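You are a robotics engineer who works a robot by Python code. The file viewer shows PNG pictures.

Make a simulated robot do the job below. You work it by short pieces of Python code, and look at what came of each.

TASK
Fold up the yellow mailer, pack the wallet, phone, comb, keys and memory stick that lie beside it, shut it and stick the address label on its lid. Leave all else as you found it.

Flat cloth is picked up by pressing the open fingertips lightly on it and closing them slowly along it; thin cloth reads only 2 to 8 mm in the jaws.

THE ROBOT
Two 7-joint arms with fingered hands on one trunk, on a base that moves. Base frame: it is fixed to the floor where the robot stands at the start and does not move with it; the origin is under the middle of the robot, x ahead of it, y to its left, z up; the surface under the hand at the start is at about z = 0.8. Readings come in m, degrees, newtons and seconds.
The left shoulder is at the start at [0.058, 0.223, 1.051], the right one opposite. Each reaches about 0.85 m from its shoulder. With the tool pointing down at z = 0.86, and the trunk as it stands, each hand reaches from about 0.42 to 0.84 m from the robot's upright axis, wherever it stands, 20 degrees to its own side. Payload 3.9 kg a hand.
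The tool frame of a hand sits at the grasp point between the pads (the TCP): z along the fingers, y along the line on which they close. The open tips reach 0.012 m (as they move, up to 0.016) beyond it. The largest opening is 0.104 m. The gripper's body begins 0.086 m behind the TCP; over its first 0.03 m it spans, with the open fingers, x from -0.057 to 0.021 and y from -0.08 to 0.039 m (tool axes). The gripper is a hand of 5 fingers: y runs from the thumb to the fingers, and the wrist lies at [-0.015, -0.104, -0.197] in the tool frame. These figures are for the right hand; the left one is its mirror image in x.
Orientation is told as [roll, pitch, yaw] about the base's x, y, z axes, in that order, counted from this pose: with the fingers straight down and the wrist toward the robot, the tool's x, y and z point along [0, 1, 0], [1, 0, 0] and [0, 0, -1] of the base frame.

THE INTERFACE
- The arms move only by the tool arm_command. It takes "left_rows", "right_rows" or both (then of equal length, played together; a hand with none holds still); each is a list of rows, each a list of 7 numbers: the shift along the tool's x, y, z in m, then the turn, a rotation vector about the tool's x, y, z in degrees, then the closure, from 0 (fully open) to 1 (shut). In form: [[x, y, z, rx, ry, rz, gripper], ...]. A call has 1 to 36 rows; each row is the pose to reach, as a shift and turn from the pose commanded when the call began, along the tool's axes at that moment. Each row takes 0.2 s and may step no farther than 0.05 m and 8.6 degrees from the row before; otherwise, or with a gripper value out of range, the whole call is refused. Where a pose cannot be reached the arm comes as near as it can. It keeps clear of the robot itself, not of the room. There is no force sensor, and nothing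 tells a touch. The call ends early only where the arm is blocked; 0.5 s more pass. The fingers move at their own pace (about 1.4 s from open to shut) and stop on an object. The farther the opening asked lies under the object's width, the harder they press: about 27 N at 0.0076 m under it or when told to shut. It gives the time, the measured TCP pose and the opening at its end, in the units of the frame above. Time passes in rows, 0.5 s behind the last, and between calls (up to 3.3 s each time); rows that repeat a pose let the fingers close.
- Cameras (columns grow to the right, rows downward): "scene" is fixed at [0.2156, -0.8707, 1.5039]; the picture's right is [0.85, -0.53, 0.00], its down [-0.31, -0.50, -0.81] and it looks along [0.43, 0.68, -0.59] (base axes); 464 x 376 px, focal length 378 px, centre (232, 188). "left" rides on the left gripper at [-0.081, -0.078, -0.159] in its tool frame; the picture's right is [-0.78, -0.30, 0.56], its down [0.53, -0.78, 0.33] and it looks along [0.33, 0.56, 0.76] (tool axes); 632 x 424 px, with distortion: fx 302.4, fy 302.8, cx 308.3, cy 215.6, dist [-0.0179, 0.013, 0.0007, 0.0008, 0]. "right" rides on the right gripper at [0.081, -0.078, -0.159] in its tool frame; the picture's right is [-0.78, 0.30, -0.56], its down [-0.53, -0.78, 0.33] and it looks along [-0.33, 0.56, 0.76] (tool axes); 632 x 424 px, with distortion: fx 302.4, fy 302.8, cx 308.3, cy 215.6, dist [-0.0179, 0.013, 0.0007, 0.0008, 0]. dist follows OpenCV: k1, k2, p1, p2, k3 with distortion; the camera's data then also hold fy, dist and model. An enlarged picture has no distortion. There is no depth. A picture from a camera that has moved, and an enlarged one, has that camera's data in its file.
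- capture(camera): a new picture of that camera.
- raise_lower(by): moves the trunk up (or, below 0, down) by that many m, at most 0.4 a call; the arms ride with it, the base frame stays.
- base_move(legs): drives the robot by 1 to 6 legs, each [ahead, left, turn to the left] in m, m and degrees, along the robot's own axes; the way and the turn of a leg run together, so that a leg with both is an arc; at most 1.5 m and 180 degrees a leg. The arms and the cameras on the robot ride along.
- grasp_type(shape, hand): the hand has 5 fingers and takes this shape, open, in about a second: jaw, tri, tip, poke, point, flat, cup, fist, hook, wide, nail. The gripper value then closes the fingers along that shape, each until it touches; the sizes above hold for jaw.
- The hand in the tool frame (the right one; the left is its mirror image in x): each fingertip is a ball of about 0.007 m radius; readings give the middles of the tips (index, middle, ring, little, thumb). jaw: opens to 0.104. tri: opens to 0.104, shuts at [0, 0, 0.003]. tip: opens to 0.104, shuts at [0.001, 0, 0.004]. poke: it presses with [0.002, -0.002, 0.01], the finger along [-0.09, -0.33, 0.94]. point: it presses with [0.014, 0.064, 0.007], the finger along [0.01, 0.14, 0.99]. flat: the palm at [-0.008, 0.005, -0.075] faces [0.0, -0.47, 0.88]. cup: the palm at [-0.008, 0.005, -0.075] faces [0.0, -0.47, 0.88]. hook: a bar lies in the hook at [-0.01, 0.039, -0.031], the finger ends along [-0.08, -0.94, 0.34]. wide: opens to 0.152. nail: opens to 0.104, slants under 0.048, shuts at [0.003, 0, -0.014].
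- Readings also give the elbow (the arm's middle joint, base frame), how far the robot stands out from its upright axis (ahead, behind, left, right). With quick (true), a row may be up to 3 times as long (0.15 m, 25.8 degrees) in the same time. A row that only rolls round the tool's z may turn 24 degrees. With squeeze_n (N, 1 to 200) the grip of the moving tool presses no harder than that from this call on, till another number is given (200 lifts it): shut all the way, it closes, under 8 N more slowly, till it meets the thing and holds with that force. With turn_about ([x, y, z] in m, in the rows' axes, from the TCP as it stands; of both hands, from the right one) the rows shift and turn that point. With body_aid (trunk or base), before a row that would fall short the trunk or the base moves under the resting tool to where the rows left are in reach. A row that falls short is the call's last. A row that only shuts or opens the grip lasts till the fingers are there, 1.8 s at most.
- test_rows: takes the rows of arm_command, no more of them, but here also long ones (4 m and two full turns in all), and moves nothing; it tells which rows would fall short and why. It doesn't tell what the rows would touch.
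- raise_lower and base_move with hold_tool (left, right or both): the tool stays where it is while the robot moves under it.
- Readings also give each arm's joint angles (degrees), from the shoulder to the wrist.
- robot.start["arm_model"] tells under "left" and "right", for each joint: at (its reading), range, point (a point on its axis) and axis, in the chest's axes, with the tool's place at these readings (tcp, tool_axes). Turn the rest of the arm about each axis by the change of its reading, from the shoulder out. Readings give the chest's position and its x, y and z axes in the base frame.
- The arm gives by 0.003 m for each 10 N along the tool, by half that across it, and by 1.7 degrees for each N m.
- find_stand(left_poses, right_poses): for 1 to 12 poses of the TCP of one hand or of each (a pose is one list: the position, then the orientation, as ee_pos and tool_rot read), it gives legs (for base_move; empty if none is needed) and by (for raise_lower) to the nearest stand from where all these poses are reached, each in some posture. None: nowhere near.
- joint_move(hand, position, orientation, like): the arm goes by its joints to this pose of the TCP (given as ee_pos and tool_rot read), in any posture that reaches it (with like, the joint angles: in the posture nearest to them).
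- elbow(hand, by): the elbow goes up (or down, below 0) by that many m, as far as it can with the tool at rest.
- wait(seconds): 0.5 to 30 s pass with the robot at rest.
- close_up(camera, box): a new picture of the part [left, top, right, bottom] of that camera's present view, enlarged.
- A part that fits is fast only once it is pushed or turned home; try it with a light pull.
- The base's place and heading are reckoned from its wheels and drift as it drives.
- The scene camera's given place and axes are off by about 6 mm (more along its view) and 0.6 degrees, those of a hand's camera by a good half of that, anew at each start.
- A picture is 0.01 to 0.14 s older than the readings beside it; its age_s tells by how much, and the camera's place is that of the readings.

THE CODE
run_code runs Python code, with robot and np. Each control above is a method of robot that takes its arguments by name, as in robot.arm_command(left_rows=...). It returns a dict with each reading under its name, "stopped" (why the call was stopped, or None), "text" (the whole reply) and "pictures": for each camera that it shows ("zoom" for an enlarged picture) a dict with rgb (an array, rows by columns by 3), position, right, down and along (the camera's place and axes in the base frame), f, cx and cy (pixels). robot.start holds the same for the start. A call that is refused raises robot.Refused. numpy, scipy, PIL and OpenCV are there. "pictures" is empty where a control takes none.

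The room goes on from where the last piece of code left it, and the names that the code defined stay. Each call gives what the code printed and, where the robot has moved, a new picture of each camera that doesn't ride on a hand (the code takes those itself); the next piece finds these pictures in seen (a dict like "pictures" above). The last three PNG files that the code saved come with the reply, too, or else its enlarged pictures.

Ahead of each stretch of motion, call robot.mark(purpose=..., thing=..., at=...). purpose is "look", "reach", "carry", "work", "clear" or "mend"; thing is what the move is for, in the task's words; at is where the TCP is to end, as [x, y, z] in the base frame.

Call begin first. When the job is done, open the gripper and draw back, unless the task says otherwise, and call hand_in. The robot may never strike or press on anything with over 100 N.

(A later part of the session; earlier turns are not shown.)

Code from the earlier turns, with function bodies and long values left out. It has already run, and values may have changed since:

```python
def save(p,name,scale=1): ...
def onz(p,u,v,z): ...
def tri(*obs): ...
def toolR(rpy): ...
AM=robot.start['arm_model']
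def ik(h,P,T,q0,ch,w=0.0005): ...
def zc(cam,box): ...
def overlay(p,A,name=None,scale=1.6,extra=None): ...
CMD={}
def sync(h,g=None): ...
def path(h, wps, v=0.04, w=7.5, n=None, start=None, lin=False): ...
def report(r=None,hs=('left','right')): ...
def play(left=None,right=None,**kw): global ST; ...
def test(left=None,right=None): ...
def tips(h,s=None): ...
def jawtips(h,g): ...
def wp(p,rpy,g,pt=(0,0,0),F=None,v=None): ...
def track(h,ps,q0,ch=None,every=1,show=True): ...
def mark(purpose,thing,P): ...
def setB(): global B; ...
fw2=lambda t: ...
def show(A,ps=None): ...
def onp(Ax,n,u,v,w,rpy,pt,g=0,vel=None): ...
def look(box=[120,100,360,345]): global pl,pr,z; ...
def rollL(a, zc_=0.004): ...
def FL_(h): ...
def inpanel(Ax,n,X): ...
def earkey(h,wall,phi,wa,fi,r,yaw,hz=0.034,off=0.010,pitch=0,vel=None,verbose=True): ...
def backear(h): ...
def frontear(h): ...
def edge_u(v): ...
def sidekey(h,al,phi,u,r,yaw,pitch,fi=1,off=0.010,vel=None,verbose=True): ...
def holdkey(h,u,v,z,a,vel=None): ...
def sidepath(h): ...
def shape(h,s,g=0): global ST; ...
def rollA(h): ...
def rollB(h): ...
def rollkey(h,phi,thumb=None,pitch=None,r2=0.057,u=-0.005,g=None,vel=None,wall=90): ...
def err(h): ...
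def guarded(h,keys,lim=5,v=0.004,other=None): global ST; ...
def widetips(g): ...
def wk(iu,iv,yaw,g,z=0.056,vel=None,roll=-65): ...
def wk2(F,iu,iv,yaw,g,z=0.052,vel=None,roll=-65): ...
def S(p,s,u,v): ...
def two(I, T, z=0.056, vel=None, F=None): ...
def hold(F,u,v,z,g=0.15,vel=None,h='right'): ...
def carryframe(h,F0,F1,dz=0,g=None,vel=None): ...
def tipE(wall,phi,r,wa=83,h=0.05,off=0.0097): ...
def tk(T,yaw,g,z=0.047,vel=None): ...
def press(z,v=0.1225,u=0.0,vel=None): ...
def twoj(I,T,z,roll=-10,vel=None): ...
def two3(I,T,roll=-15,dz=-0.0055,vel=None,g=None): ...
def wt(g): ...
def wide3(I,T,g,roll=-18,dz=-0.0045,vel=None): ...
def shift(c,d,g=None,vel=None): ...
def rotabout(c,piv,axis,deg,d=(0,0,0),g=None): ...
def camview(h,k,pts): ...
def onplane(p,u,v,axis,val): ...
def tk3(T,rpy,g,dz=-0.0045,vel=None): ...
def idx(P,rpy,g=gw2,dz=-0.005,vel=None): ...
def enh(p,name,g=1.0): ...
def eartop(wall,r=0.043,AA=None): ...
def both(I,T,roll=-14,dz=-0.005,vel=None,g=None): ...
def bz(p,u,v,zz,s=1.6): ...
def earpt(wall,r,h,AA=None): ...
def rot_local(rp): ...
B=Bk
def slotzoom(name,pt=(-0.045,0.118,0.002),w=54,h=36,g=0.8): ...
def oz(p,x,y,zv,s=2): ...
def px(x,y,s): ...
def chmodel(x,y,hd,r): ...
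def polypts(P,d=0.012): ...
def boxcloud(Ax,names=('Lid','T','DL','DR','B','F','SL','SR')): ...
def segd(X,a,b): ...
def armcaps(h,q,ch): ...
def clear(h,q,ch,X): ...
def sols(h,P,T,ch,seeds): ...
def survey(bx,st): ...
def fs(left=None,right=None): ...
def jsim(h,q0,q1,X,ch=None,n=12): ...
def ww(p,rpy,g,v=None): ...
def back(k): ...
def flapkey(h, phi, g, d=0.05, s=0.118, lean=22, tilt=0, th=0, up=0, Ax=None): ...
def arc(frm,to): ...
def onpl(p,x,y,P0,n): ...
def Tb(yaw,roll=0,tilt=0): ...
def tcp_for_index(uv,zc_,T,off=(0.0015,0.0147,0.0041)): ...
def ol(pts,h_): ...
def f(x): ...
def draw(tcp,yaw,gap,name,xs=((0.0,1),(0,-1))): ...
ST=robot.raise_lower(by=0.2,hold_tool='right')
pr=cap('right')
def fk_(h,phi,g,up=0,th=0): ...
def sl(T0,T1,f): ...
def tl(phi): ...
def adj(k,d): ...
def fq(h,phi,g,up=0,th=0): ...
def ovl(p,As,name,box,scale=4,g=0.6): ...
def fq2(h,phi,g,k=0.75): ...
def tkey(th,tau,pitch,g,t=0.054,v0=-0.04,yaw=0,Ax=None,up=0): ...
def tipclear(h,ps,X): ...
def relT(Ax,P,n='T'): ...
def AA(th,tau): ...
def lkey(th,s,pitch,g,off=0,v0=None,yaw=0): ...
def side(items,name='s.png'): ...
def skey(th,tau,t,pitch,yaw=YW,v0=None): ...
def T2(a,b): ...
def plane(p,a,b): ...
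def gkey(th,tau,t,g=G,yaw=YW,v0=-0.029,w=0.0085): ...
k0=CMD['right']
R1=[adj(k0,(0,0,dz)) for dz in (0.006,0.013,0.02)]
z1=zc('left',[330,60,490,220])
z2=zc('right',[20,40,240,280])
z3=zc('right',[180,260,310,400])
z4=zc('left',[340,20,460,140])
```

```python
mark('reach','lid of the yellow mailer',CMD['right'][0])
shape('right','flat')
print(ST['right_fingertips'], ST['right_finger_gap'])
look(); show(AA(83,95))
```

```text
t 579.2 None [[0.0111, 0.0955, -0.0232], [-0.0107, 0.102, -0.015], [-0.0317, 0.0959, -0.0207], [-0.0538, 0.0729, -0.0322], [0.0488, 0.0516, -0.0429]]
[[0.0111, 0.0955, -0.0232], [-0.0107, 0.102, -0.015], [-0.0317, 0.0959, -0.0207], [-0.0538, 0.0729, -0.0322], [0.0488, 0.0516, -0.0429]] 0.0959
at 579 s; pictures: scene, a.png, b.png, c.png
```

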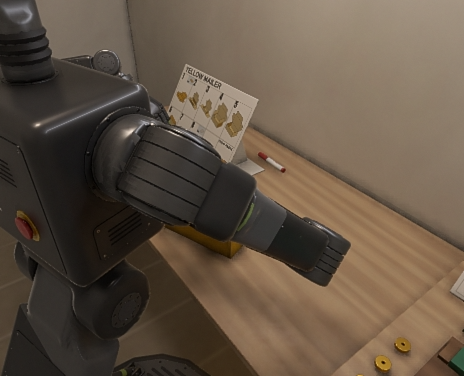

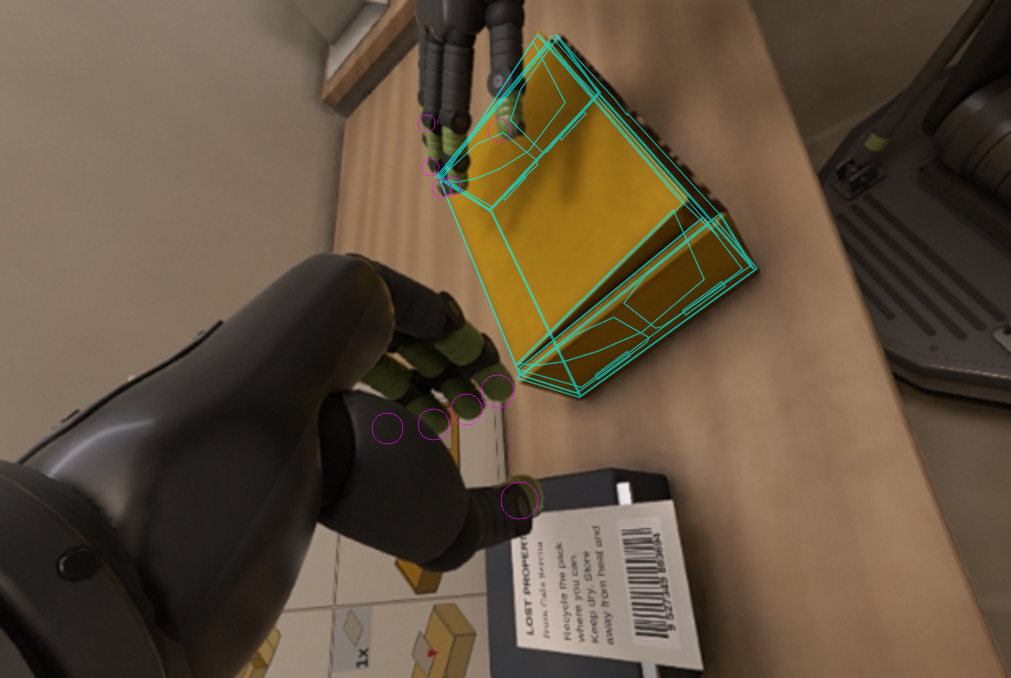

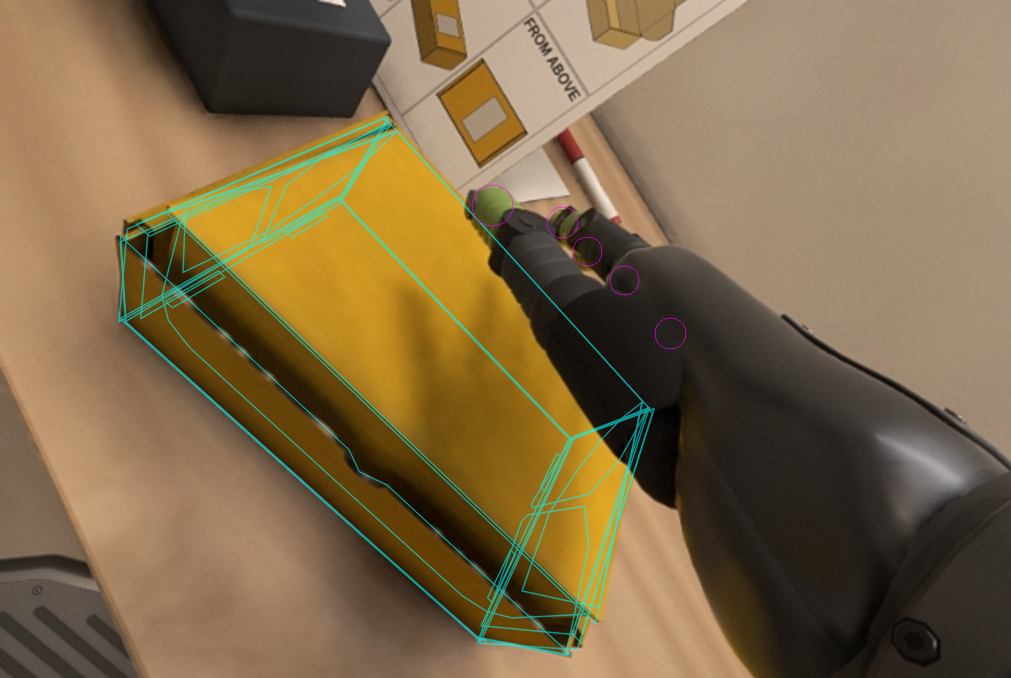

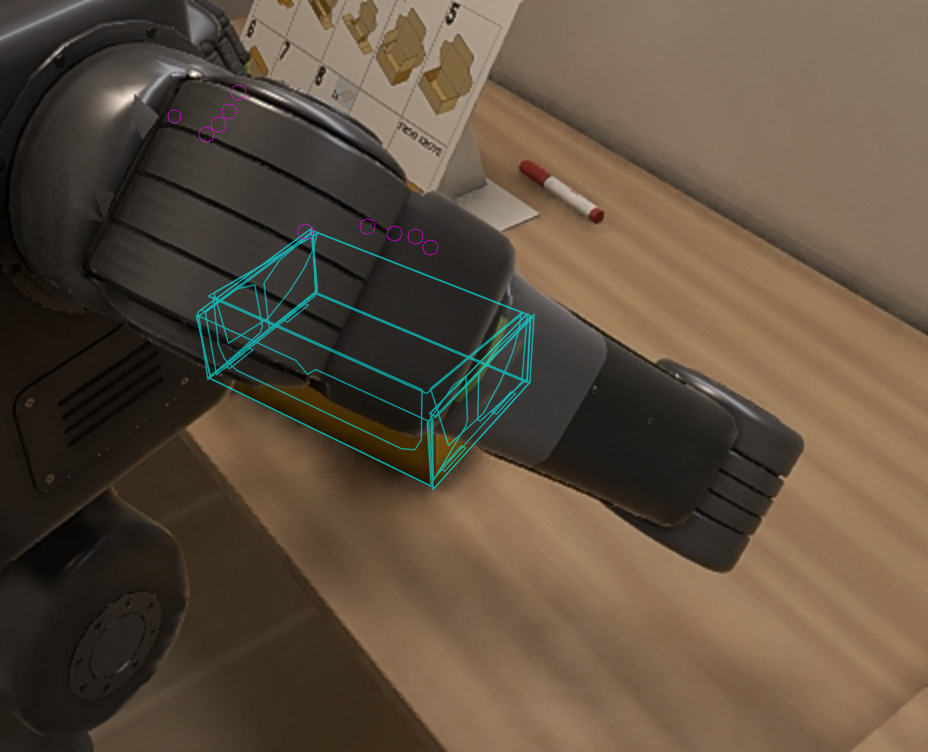

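```python
FT=np.array([-0.0107,0.104,-0.017])
def pk(u,v,z,yaw=45,pitch=-3): 
    T=B.R@toolR((0,pitch,yaw)); return (B.w((u,v,z))-T@FT,T,0.0)
print(np.round(B.b(CMD['right'][0]+CMD['right'][1]@FT),3))
R1=path('right',[pk(-0.012,0,0.108),pk(-0.015,0,0.086)+(0.011,),pk(-0.015,0,0.072)+(0.007,)]); print(len(R1))
test(None,R1)
mark('work','lid of the yellow mailer',R1[-1][0])
r=play(None,R1)
look(); print(ST['right_fingertips']); print(np.round([B.b(t) for t in tips('right')],4))
z1=zc('left',[270,10,490,260]); enh(z1,'a.png',0.6); overlay(pr,AA(92,95),'b.png',extra=tips('right'))
```

```text
[ 0.044 -0.006  0.144]
9
9 rows: every row is in reach
right fingertips at the last pose, as now bent (base frame): [[0.561, -0.171, 0.879], [0.584, -0.171, 0.871], [0.601, -0.186, 0.877], [0.613, -0.215, 0.887], [0.511, -0.199, 0.897]]
["right joints allow a turn about the tool's z of: [90.0, -50.0]"]
t 581.6
left box [0.0291 0.2146 0.1922] rpy [  9.9  -0.1 -90.4] err mm [-2.8  0.4  2.2] deg 0.1 gap 0.0318 q [ 45.  68. -49. 113. 100. -64. -58.]
right box [-0.0964 -0.0648  0.0484] rpy [-0.4 -4.2 45.1] err mm [-1.   0.4 -1.2] deg 1.3 gap 0.0959 q [ 43.  44. -91. 130.  11. -57.  51.]
[[0.0105, 0.0959, -0.0252], [-0.0106, 0.109, -0.0235], [-0.0339, 0.0978, -0.0249], [-0.0546, 0.075, -0.0368], [0.0401, 0.0569, -0.0473]]
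[[-0.0377  0.0092  0.0805]
 [-0.0135  0.0036  0.0799]
 [-0.005  -0.0208  0.0806]
 [-0.007  -0.0521  0.091 ]
 [-0.0874  0.0015  0.0995]]
at 582 s; pictures: scene, a.png, b.png
```

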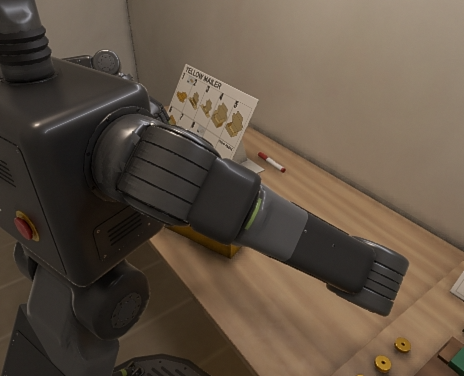

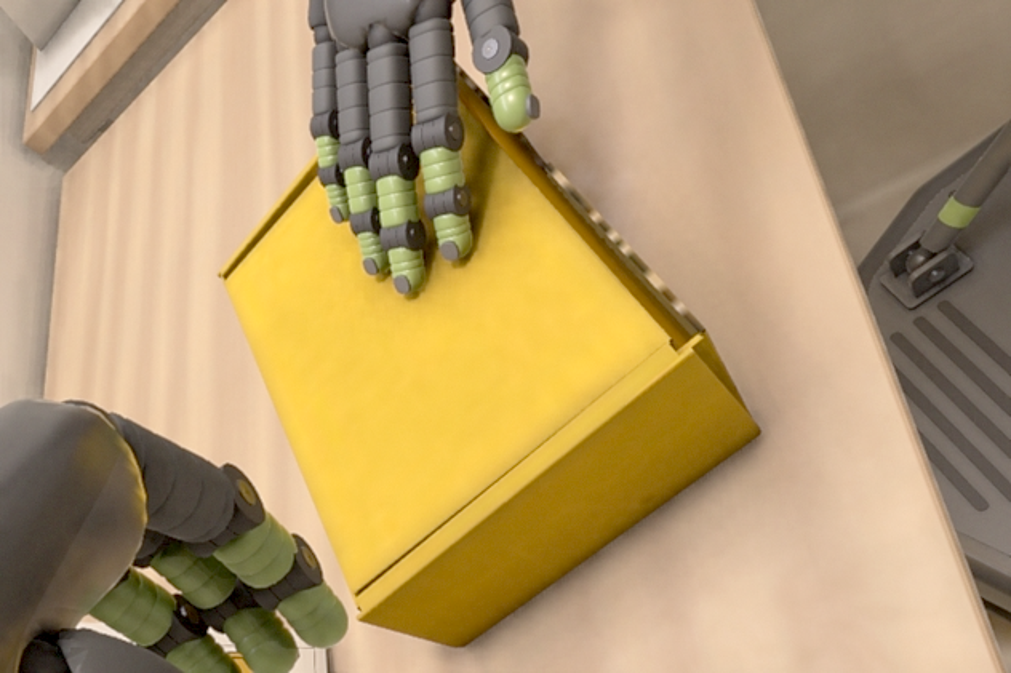

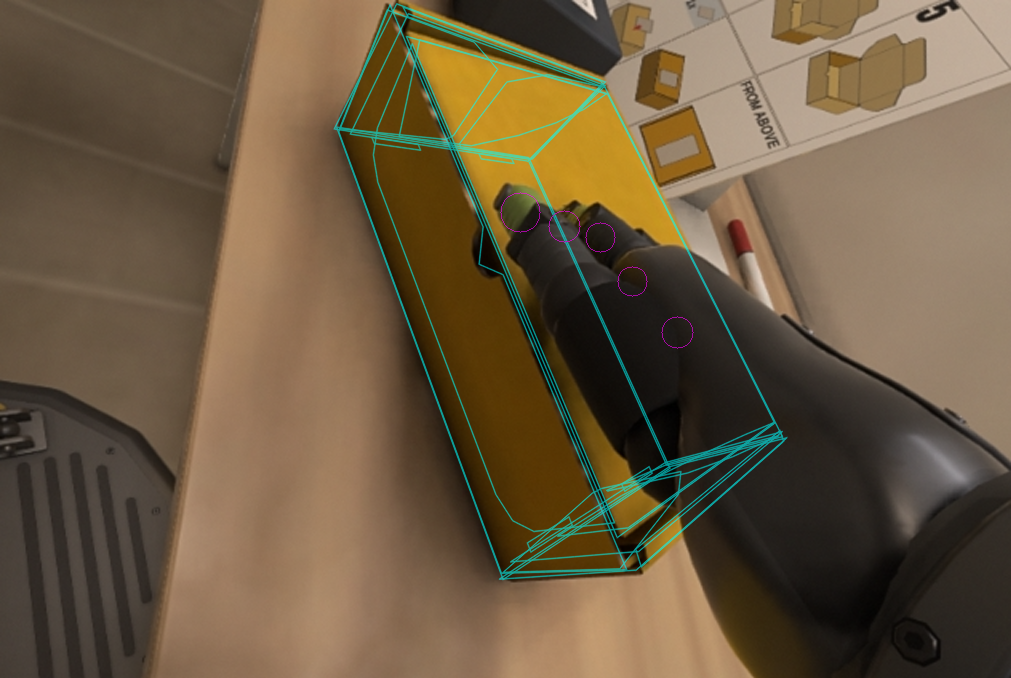

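```python
R1=[pk(-0.015,0,0.065,pitch=-1),pk(-0.015,0,0.058,pitch=1),pk(-0.015,0,0.052,pitch=3)]
r=play(None,R1)
print(ST['right_fingertips']); print(np.round([B.b(t) for t in tips('right')],4))
z1=zc('left',[270,10,490,260]); enh(z1,'a.png',0.6)
```

```text
["right joints allow a turn about the tool's z of: [80.0, -240.0]"]
t 582.7
left box [0.0272 0.2142 0.192 ] rpy [ 10.   -0.1 -90.4] err mm [-4.8 -0.1  2. ] deg 0.1 gap 0.0318 q [ 45.  68. -49. 113. 100. -64. -58.]
right box [-0.0958 -0.0644  0.0487] rpy [-0.7 -2.  44.8] err mm [0.9 2.1 8.2] deg 5.1 gap 0.0001 q [ 44.  42. -91. 129.  14. -60.  50.]
[[0.0112, 0.0979, -0.0253], [-0.0113, 0.1106, -0.0257], [-0.0328, 0.0994, -0.0259], [-0.0546, 0.075, -0.0368], [0.0401, 0.0569, -0.0473]]
[[-0.0351  0.0121  0.0773]
 [-0.0102  0.005   0.0784]
 [-0.0031 -0.0181  0.0785]
 [-0.0054 -0.0509  0.0888]
 [-0.0852  0.0034  0.0975]]
at 583 s; pictures: scene, a.png
```

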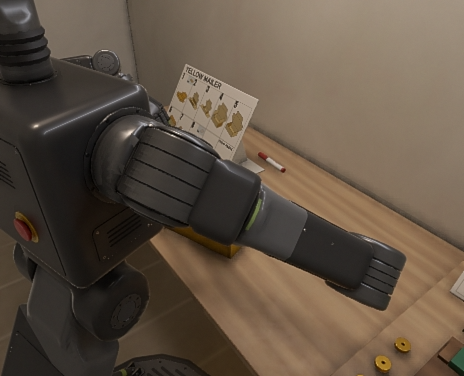

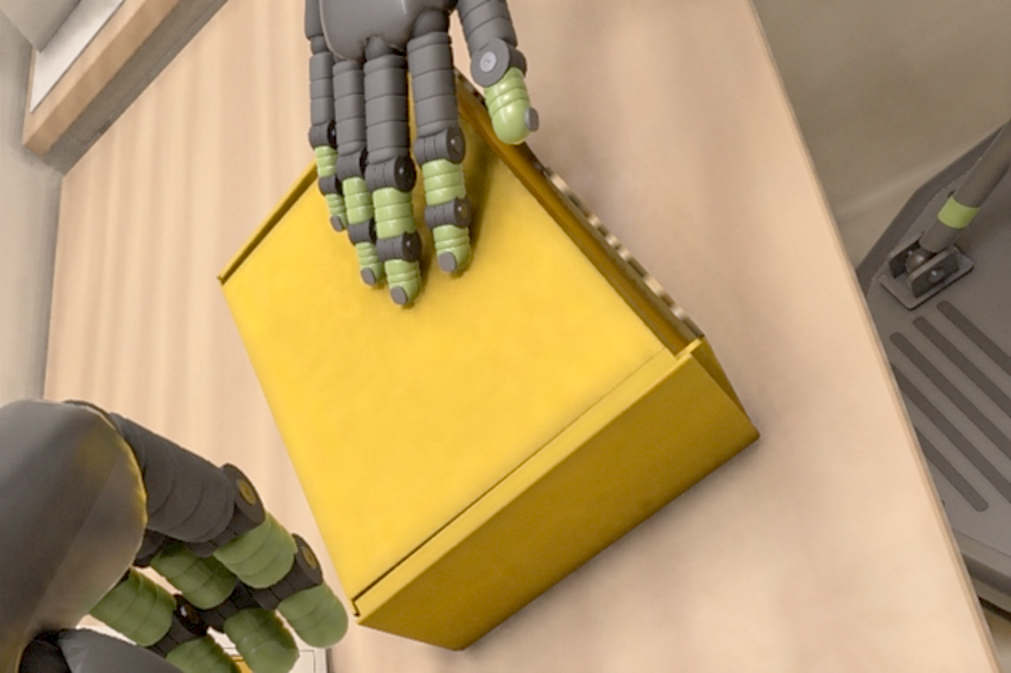

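```python
R1=[pk(-0.015+d,0,0.051,pitch=3) for d in (0.005,0.010,0.015,0.02)]
r=play(None,R1)
print(ST['right_fingertips']); print(np.round([B.b(t) for t in tips('right')],4))
z1=zc('left',[270,10,490,260]); enh(z1,'a.png',0.6)
```

```text
["right joints allow a turn about the tool's z of: [70.0, -230.0]"]
t 584.1
left box [0.0267 0.2145 0.1924] rpy [ 10.   -0.1 -90.4] err mm [-5.2  0.2  2.4] deg 0.1 gap 0.0318 q [ 45.  68. -49. 112. 100. -64. -58.]
right box [-0.0781 -0.0628  0.0519] rpy [-0.8 -3.1 45.7] err mm [-1.4  3.7 12.4] deg 6.2 gap 0.096 q [ 46.  42. -90. 127.  16. -57.  48.]
[[0.0126, 0.0946, -0.024], [-0.0083, 0.1073, -0.0208], [-0.03, 0.0971, -0.0221], [-0.0546, 0.075, -0.0368], [0.0401, 0.0569, -0.0473]]
[[-0.0223  0.0129  0.0808]
 [ 0.0017  0.0075  0.0786]
 [ 0.01   -0.015   0.0796]
 [ 0.0115 -0.0484  0.0935]
 [-0.0693  0.0046  0.1016]]
at 584 s; pictures: scene, a.png
```

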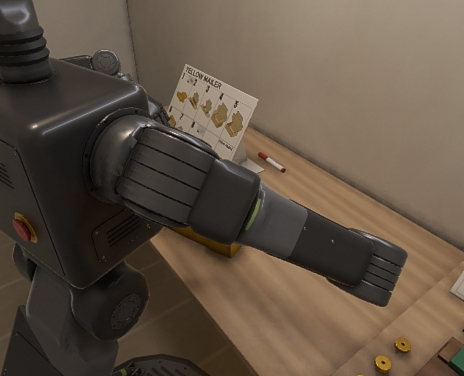

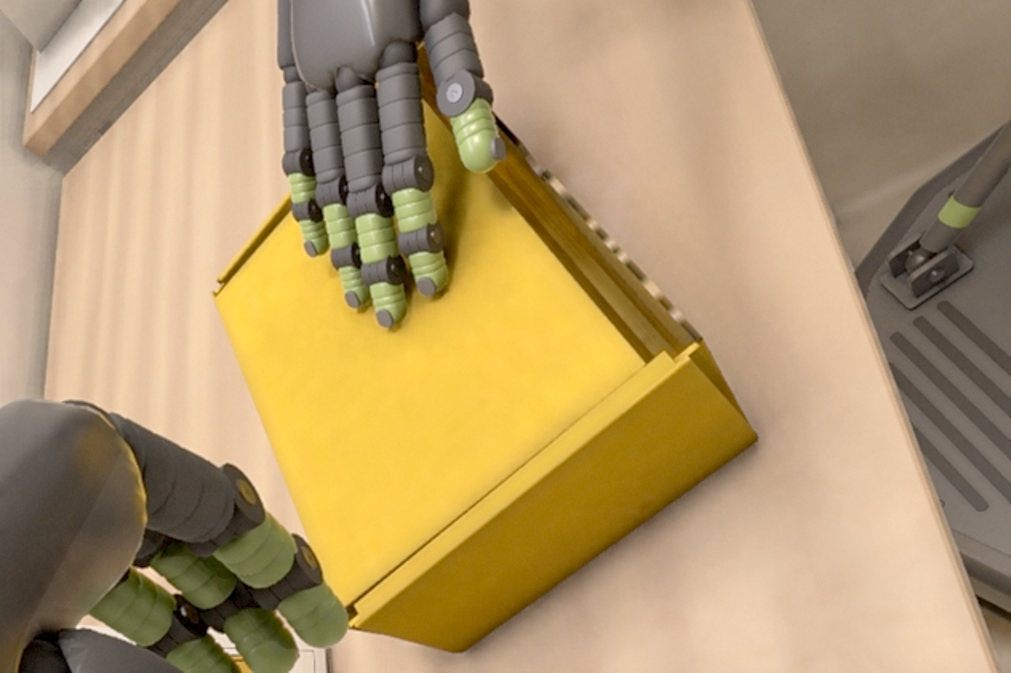

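```python
R1=[pk(-0.002,0,0.054,pitch=2),pk(-0.009,0,0.057,pitch=1),pk(-0.016,0,0.060,pitch=0),pk(-0.021,0,0.063,pitch=-1),pk(-0.021,0,0.072,pitch=-2),pk(-0.020,0,0.085,pitch=-3),pk(-0.020,0,0.10,pitch=-3),pk(-0.020,0,0.12,pitch=-3)]
r=play(None,R1)
look()
z1=zc('left',[270,10,490,260]); enh(z1,'a.png',0.6); save(pr,'b.png',1.6)
```

```text
["right joints allow a turn about the tool's z of: [80.0, -260.0]"]
t 587.0
left box [0.0288 0.2164 0.1904] rpy [  9.9  -0.1 -90.4] err mm [-3.1  2.1  0.4] deg 0.1 gap 0.0318 q [ 45.  68. -49. 113. 100. -64. -58.]
right box [-0.1006 -0.0627  0.0957] rpy [-0.5 -2.9 45.4] err mm [-0.2  2.5 -1.9] deg 0.6 gap 0.0001 q [ 47.  43. -89. 137.  18. -66.  50.]
at 587 s; pictures: scene, a.png, b.png
```

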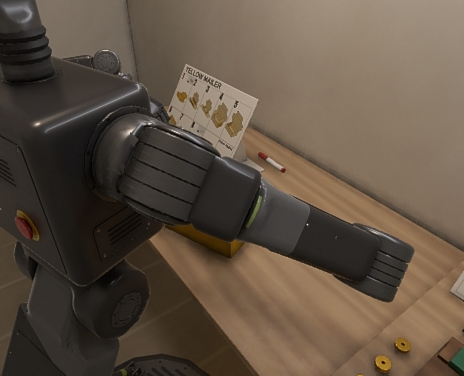

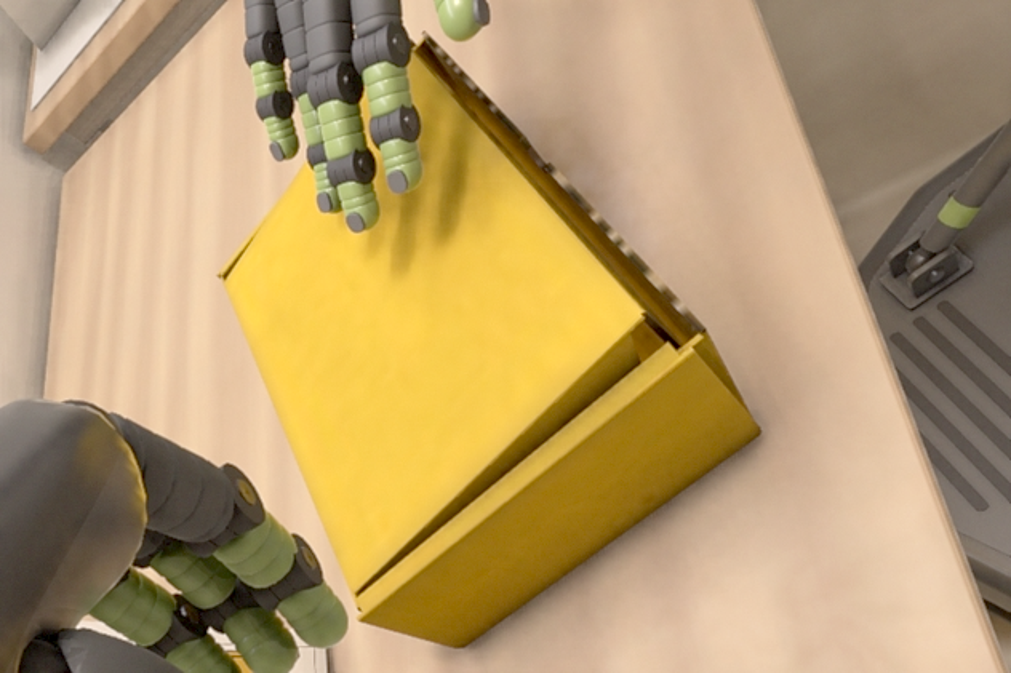

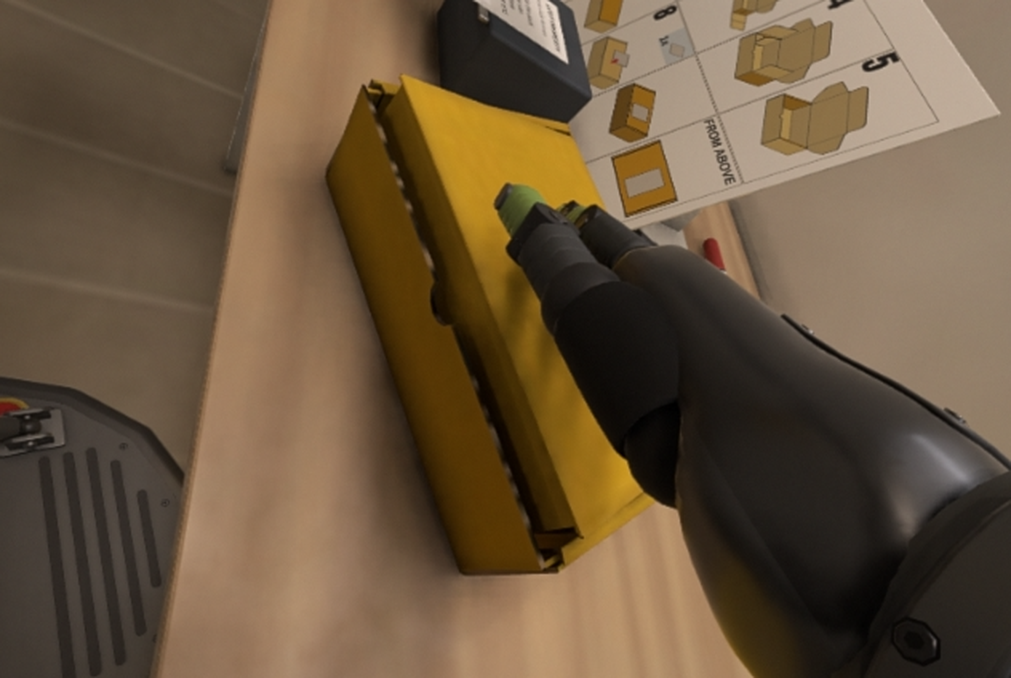

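```python
z1=zc('left',[330,60,490,220]); enh(z1,'a.png',0.6)
z2=zc('right',[200,20,330,130]); enh(z2,'b.png',0.55)
z3=zc('right',[280,270,420,380]); enh(z3,'c.png',0.5)
```

```text
at 587 s; pictures: a.png, b.png, c.png
```

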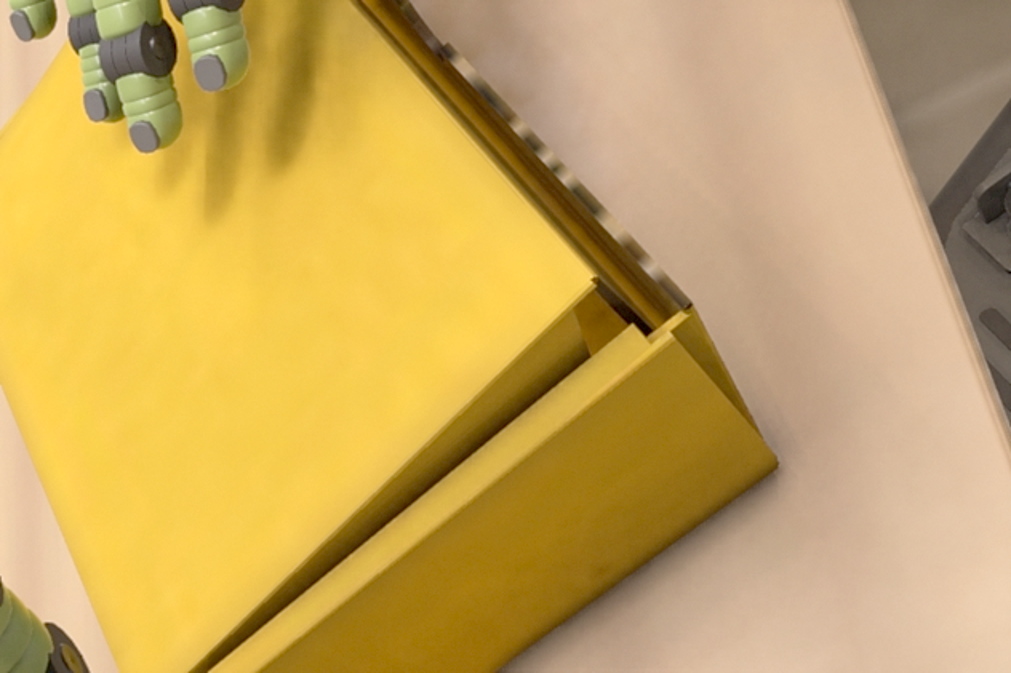

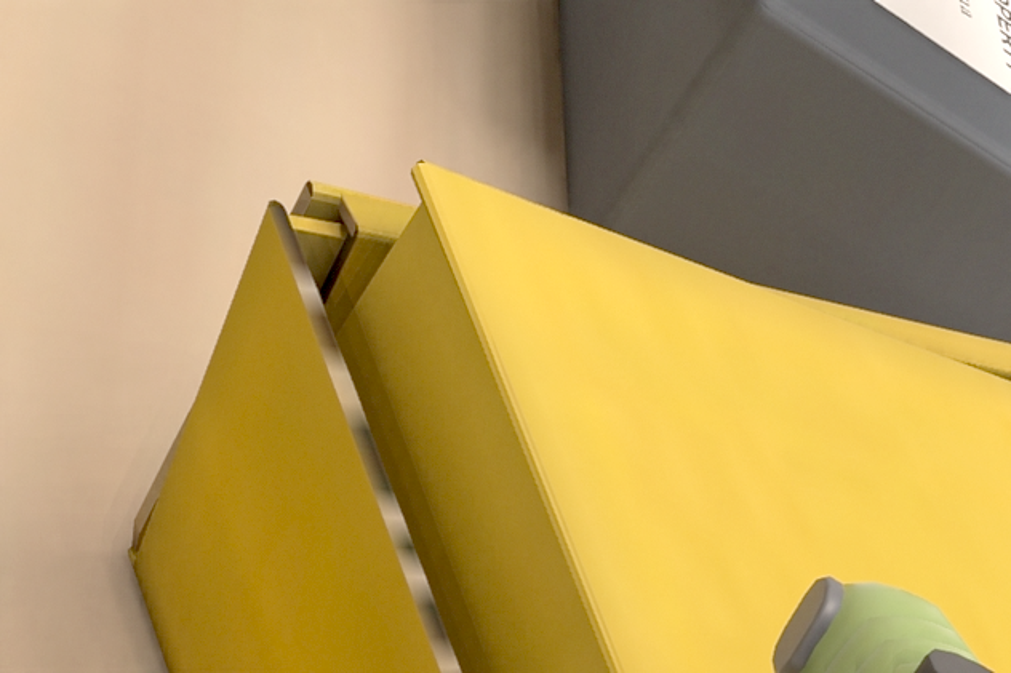

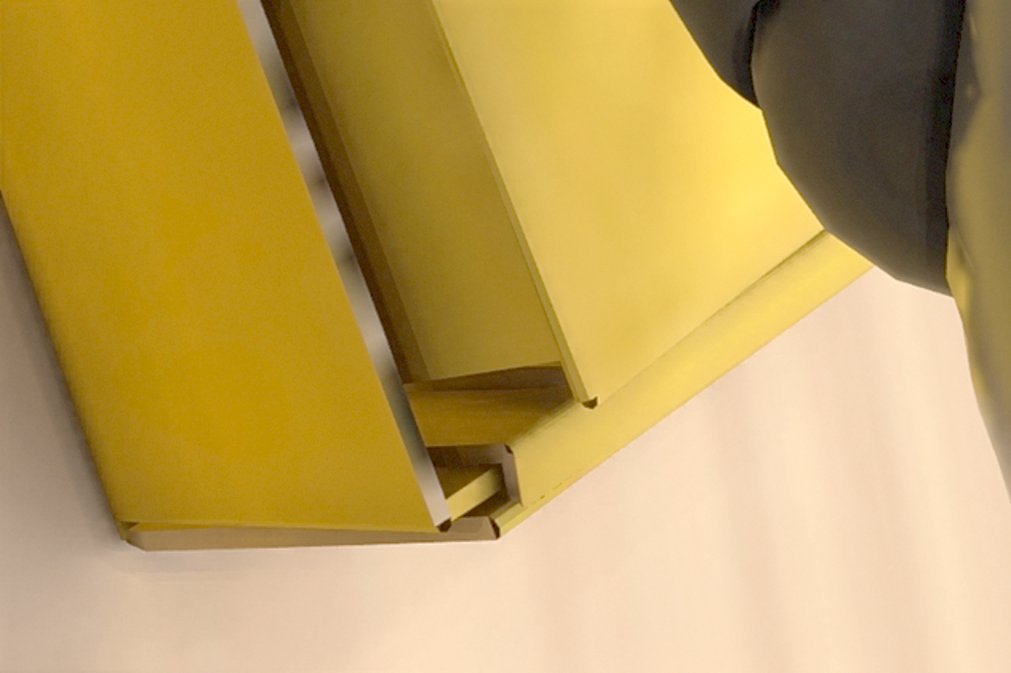

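```python
z4=zc('left',[400,90,460,150]); enh(z4,'a.png',0.45)
print('cam L',np.round(B.b(z1['position']),3),'cam R',np.round(B.b(z2['position']),3))
def T3(pa,a,pb,b):
    X,e=tri((pa,*px(*a,1.6)),(pb,*px(*b,1.6))); return np.round(B.b(X),4),e
print('ridge',T3(z1,(594,280),z2,(420,163)),'F',T3(z1,(692,305),z2,(273,203)),'ML',T3(z1,(633,324),z2,(355,232)))
# tuck side edges on the planes v=+-0.1095
for nm,p,pts,v in (('left',z2,[(424,203),(380,268),(340,330)],0.1095+0.001),('right',z3,[(561,364),(490,372),(415,381)],-0.1095+0.001)):
    Q=np.array([B.b(onpl(p,*px(*q,1.6),B.w((0,v,0)),B.R[:,1])) for q in pts]); d=Q[-1]-Q[0]; print(nm,np.round(Q,4).tolist(),'alpha %.1f'%(180+np.degrees(np.arctan2(d[0],-d[2]))))
Q=np.array([B.b(onpl(z3,*px(*q,1.6),B.w((0,-0.1215,0)),B.R[:,1])) for q in [(438,530),(125,525)]]); d=Q[-1]-Q[0]; print('F',np.round(Q,4).tolist(),np.degrees(np.arctan2(d[0],-d[2])))
```

```text
cam L [-0.079  0.292  0.332] cam R [-0.217 -0.066  0.245]
ridge (array([-0.0766,  0.1146,  0.0948]), [0.0021, 0.0021]) F (array([-0.0871,  0.1228,  0.0766]), [0.0023, 0.0023]) ML (array([-0.0768,  0.1185,  0.0785]), [0.0018, 0.0018])
left [[-0.0738, 0.1105, 0.0924], [-0.0747, 0.1105, 0.0807], [-0.0753, 0.1105, 0.0689]] alpha 176.5
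right [[-0.0796, -0.1085, 0.099], [-0.0792, -0.1085, 0.0878], [-0.0789, -0.1085, 0.0751]] alpha 181.7
F [[-0.0871, -0.1215, 0.0801], [-0.0817, -0.1215, 0.0095]] 4.379851582718353
at 587 s; pictures: a.png
```

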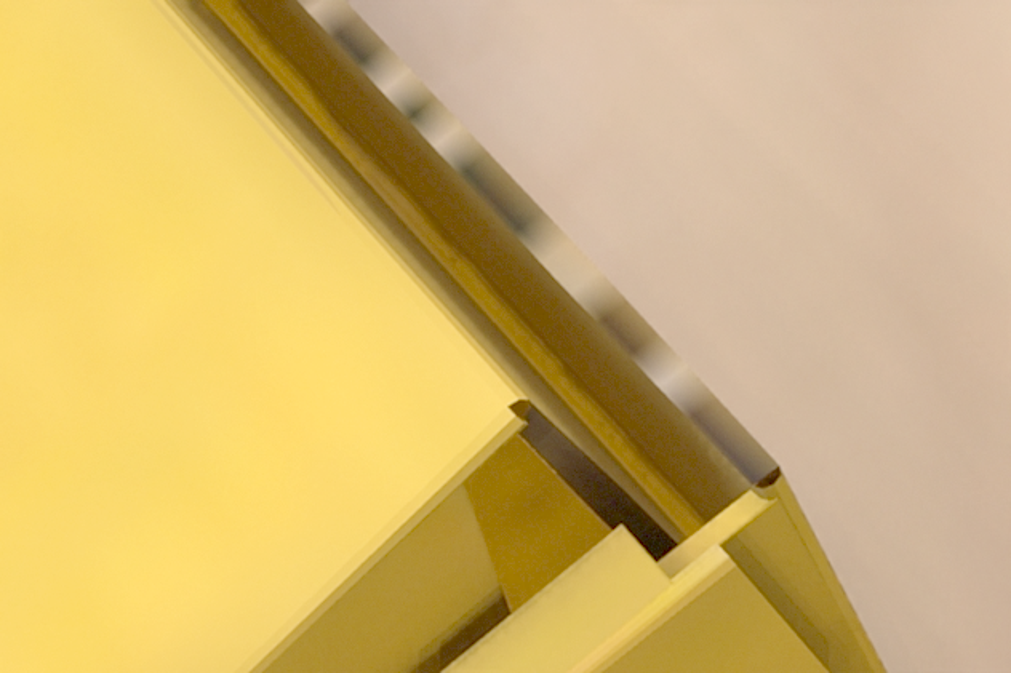

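```python
FTL=FT*np.array([-1,1,1])
def thumbkey(P,pitch,yaw,g=0.0,h='left'):
    T=B.R@toolR((0,pitch,yaw)); return (B.w(P)-T@jawtips(h,g)[4],T,g)
keysL={'lift0':thumbkey((-0.084,0.02,0.088),-10,-10),'lift1':thumbkey((-0.05,0.02,0.165),-5,-10),'hook':thumbkey((-0.072,0.02,0.098),-62,0),
 'pinch':wp((0.04,0.02,0.228),(0,-72,0),1),'unf':wp((0.06,0.02,0.275),(0,-12,0),1),'str':wp((0.04,0.02,0.2),(0,-12,-15),0),'cl':wp((-0.04,0.02,0.13),(0,-12,-15),0),
 'lab':ww((0.533,0.094,0.882),(0,-70,3.2),1),'labpre':ww((0.48,0.091,0.89),(0,-70,3.2),1),'place':wp((-0.042,0,0.10),(0,-68,0),1)}
keysR={'rim':pk(-0.04,-0.127,0.08,yaw=90),'press':pk(-0.015,0,0.06,yaw=60),'lab':pk(0.03,0,0.08,yaw=90)}
qL=ST['left_joint angles']; qR=ST['right_joint angles']
def margin(h,q): rg=np.array(AM[h]['range']); return np.min(np.minimum(q-rg[:,0],rg[:,1]-q))
for u in (-0.48,-0.53,-0.58):
  for v in (-0.05,0.03):
    for rz in (0.2,0.1):
        P=B.w((u,v,0)); ch=chmodel(P[0],P[1],21.7,rz); out=[]
        for h,ks_,q0 in (('left',keysL,[50,20,-75,120,0,-95,70]),('right',keysR,qR)):
            for n,k in ks_.items():
                q,ep,er=ik(h,k[0],k[1],np.array(q0,float),ch); out.append('%s %s'%(n,'%.0f'%margin(h,q) if ep<0.002 and er<1 else 'X'))
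        print(u,v,rz,out)
```

```text
-0.48 -0.05 0.2 ['lift0 33', 'lift1 34', 'hook 21', 'pinch 28', 'unf 24', 'str 37', 'cl 26', 'lab X', 'labpre X', 'place 16', 'rim 43', 'press 48', 'lab 37']
-0.48 -0.05 0.1 ['lift0 18', 'lift1 16', 'hook 14', 'pinch 22', 'unf 8', 'str 26', 'cl 12', 'lab 5', 'labpre 6', 'place 16', 'rim 38', 'press 30', 'lab 38']
-0.48 0.03 0.2 ['lift0 36', 'lift1 30', 'hook 17', 'pinch 24', 'unf 21', 'str 39', 'cl 33', 'lab 6', 'labpre 10', 'place 14', 'rim 37', 'press 46', 'lab 39']
-0.48 0.03 0.1 ['lift0 18', 'lift1 12', 'hook 12', 'pinch 23', 'unf 6', 'str 21', 'cl 18', 'lab 20', 'labpre 21', 'place 11', 'rim 33', 'press 27', 'lab 34']
-0.53 -0.05 0.2 ['lift0 43', 'lift1 40', 'hook 28', 'pinch 34', 'unf 31', 'str 49', 'cl 36', 'lab X', 'labpre X', 'place 22', 'rim 38', 'press 51', 'lab 25']
-0.53 -0.05 0.1 ['lift0 28', 'lift1 22', 'hook 20', 'pinch 31', 'unf 16', 'str 32', 'cl 22', 'lab 1', 'labpre 2', 'place 22', 'rim 33', 'press 40', 'lab 35']
-0.53 0.03 0.2 ['lift0 41', 'lift1 36', 'hook 24', 'pinch 31', 'unf 29', 'str 41', 'cl 42', 'lab 0', 'labpre 5', 'place 21', 'rim 32', 'press 57', 'lab 27']
-0.53 0.03 0.1 ['lift0 25', 'lift1 19', 'hook 19', 'pinch 30', 'unf 15', 'str 28', 'cl 25', 'lab 15', 'labpre 17', 'place 18', 'rim 28', 'press 38', 'lab 31']
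-0.58 -0.05 0.2 ['lift0 50', 'lift1 45', 'hook 34', 'pinch 40', 'unf 38', 'str 48', 'cl 47', 'lab 29', 'labpre X', 'place 29', 'rim 35', 'press 44', 'lab X']
-0.58 -0.05 0.1 ['lift0 36', 'lift1 28', 'hook 28', 'pinch 41', 'unf 23', 'str 37', 'cl 33', 'lab X', 'labpre X', 'place 28', 'rim 29', 'press 52', 'lab 28']
-0.58 0.03 0.2 ['lift0 38', 'lift1 34', 'hook 31', 'pinch 35', 'unf 30', 'str 37', 'cl 43', 'lab X', 'labpre 0', 'place 27', 'rim 27', 'press 52', 'lab X']
-0.58 0.03 0.1 ['lift0 32', 'lift1 26', 'hook 26', 'pinch 36', 'unf 23', 'str 35', 'cl 32', 'lab 9', 'labpre 12', 'place 24', 'rim 24', 'press 51', 'lab 29']
at 587 s; pictures: none, as the robot has not moved
```

```python
best=[]
for u in (-0.50,-0.53):
  for v in (0.03,0.07,0.11):
   for hd in (14,21.7):
    for rz in (0.2,0.15):
        P=B.w((u,v,0)); ch=chmodel(P[0],P[1],hd,rz); out=[]
        for h,ks_,q0 in (('left',keysL,[50,20,-75,120,0,-95,70]),('right',keysR,qR)):
            for n,k in ks_.items():
                q,ep,er=ik(h,k[0],k[1],np.array(q0,float),ch); out.append(int(margin(h,q)) if ep<0.002 and er<1 else -1)
        best.append((min(out),u,v,hd,rz,out))
for b in sorted(best,reverse=True)[:10]: print(b)
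fs(left=[(k[0],k[1]) for k in keysL.values()],right=[(k[0],k[1]) for k in keysR.values()])
print(ST['text'][-420:])
```

```text
(18, -0.53, 0.11, 21.7, 0.15, [28, 24, 18, 27, 20, 28, 31, 18, 23, 18, 24, 48, 29])
(14, -0.5, 0.11, 21.7, 0.15, [28, 23, 14, 23, 17, 29, 27, 22, 26, 14, 26, 41, 30])
(14, -0.5, 0.07, 21.7, 0.15, [28, 23, 15, 24, 16, 31, 28, 17, 20, 14, 29, 40, 33])
(13, -0.5, 0.11, 21.7, 0.2, [28, 25, 17, 24, 22, 30, 33, 13, 18, 17, 28, 51, 33])
(13, -0.53, 0.11, 14, 0.15, [28, 23, 13, 22, 17, 31, 27, 21, 25, 13, 21, 56, 21])
(13, -0.53, 0.07, 21.7, 0.15, [32, 27, 19, 28, 21, 34, 32, 13, 17, 18, 27, 47, 31])
(13, -0.53, 0.07, 14, 0.15, [29, 23, 14, 23, 16, 32, 28, 16, 19, 13, 24, 54, 27])
(12, -0.5, 0.11, 14, 0.2, [33, 27, 12, 19, 19, 35, 32, 17, 21, 12, 25, 59, 16])
(11, -0.5, 0.07, 14, 0.2, [33, 28, 13, 20, 19, 36, 33, 12, 16, 11, 28, 57, 24])
(11, -0.5, 0.03, 21.7, 0.15, [29, 23, 17, 26, 16, 32, 29, 11, 14, 15, 33, 40, 35])
legs: [[0.0, -0.075, 0.0]]
by: 0.0
angles: [47.2, 43.3, -88.7, 136.7, 18.2, -65.6, 50.0]
right_elbow: [0.6152, -0.6585, 1.0911]
right joints allow a turn about the tool's z of: [80.0, -260.0]
trunk travel left (down, up): [-0.374, 0.018]
robot x, y, heading: [0.2699, -0.3259, 21.7]
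stands out: [0.439, 0.315, 0.599, 0.495]
chest position: [0.2436, -0.3388, 1.2595]
chest axes: [[0.9284, 0.3715, -0.002], [-0.3715, 0.9284, -0.0009], [0.0016, 0.0016, 1.0]]
at 587 s; pictures: scene
```

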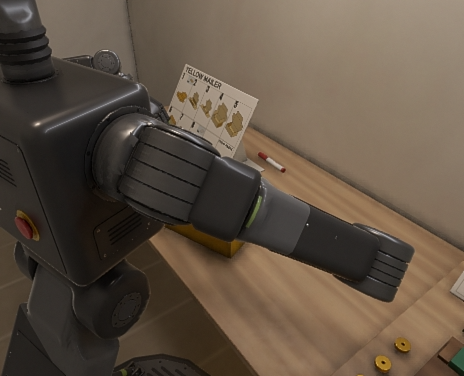

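```python
P=B.w((-0.50,0.11,0)); frm=ST['robot x, y, heading']; leg=arc(frm,(P[0],P[1],21.7)); print(P,leg)
ch=chmodel(P[0],P[1],21.7,0.2)
track('left',[CMD['left']],qL,ch); track('right',[CMD['right']],qR,ch)
mark('mend','lid of the yellow mailer',CMD['left'][0])
ST=robot.base_move(legs=[leg],hold_tool='both'); print(ST['text'])
sync('left'); sync('right'); report(ST)
```

```text
[ 0.0975 -0.2669  0.8036] [-0.13837216544131387, 0.11858839270885574, 0.0]
0 [ 61.  33. -59.  77.  90. -70. -58.] err 0.000 0.0 margin 45 elbow [-0.23  0.49  0.35] wrist [0.01 0.32 0.39]
0 [ 57.  57. -85. 111.  58. -38.  14.] err 0.000 0.0 margin 33 elbow [-0.36 -0.38  0.36] wrist [-0.17 -0.16  0.29]
t: 591.4
left_ee_pos: [0.5396, 0.0433, 0.9936]
left_tool_rot: [9.8, 0.0, -66.7]
left_finger_gap: 0.0318
left_shape: jaw
left_fingertips: [[-0.0056, 0.0222, 0.0045], [0.0111, 0.0225, 0.0038], [0.0268, 0.023, 0.0002], [0.0418, 0.0258, -0.0129], [0.0004, -0.0236, 0.0031]]
left_joint angles: [61.7, 35.8, -56.7, 83.1, 88.5, -71.3, -55.2]
left_elbow: [0.1898, 0.1984, 1.1386]
right_ee_pos: [0.5324, -0.2648, 0.8993]
right_tool_rot: [-0.4, -2.8, 69.2]
right_finger_gap: 0.0001
right_shape: flat
right_fingertips: [[0.0116, 0.0963, -0.0253], [-0.0104, 0.1057, -0.0201], [-0.0317, 0.0951, -0.0202], [-0.0546, 0.075, -0.0368], [0.0401, 0.0569, -0.0473]]
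right_joint angles: [62.0, 58.5, -88.9, 115.7, 52.7, -37.8, 20.2]
right_elbow: [0.4402, -0.6606, 1.1722]
trunk travel left (down, up): [-0.374, 0.018]
robot x, y, heading: [0.0967, -0.2686, 21.6]
stands out: [0.579, 0.315, 0.481, 0.559]
chest position: [0.0714, -0.2796, 1.2596]
chest axes: [[0.9299, 0.3677, -0.0035], [-0.3677, 0.9299, 0.0005], [0.0034, 0.0008, 1.0]]
left box [0.0301 0.2135 0.19  ] rpy [  9.8   0.  -90.7] err mm [0. 0. 0.] deg 0.0 gap 0.0318 q [ 62.  36. -57.  83.  88. -71. -55.]
right box [-0.1018 -0.065   0.0957] rpy [-0.4 -2.8 45.2] err mm [0. 0. 0.] deg 0.0 gap 0.0001 q [ 62.  58. -89. 116.  53. -38.  20.]
at 591 s; pictures: scene
```

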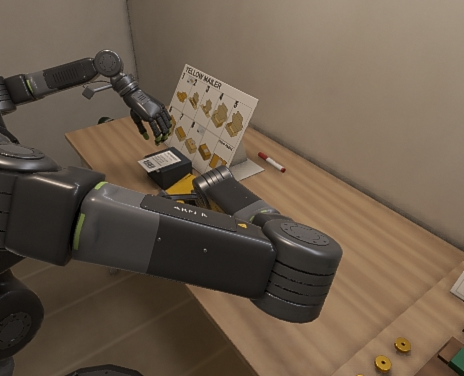

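```python
look()
z1=zc('left',[270,10,490,260]); enh(z1,'a.png',0.6)
z2=zc('right',[170,30,450,380]); enh(z2,'b.png',0.6)
overlay(z1,AA(84,95),'c.png')
```

```text
at 591 s; pictures: a.png, b.png, c.png
```

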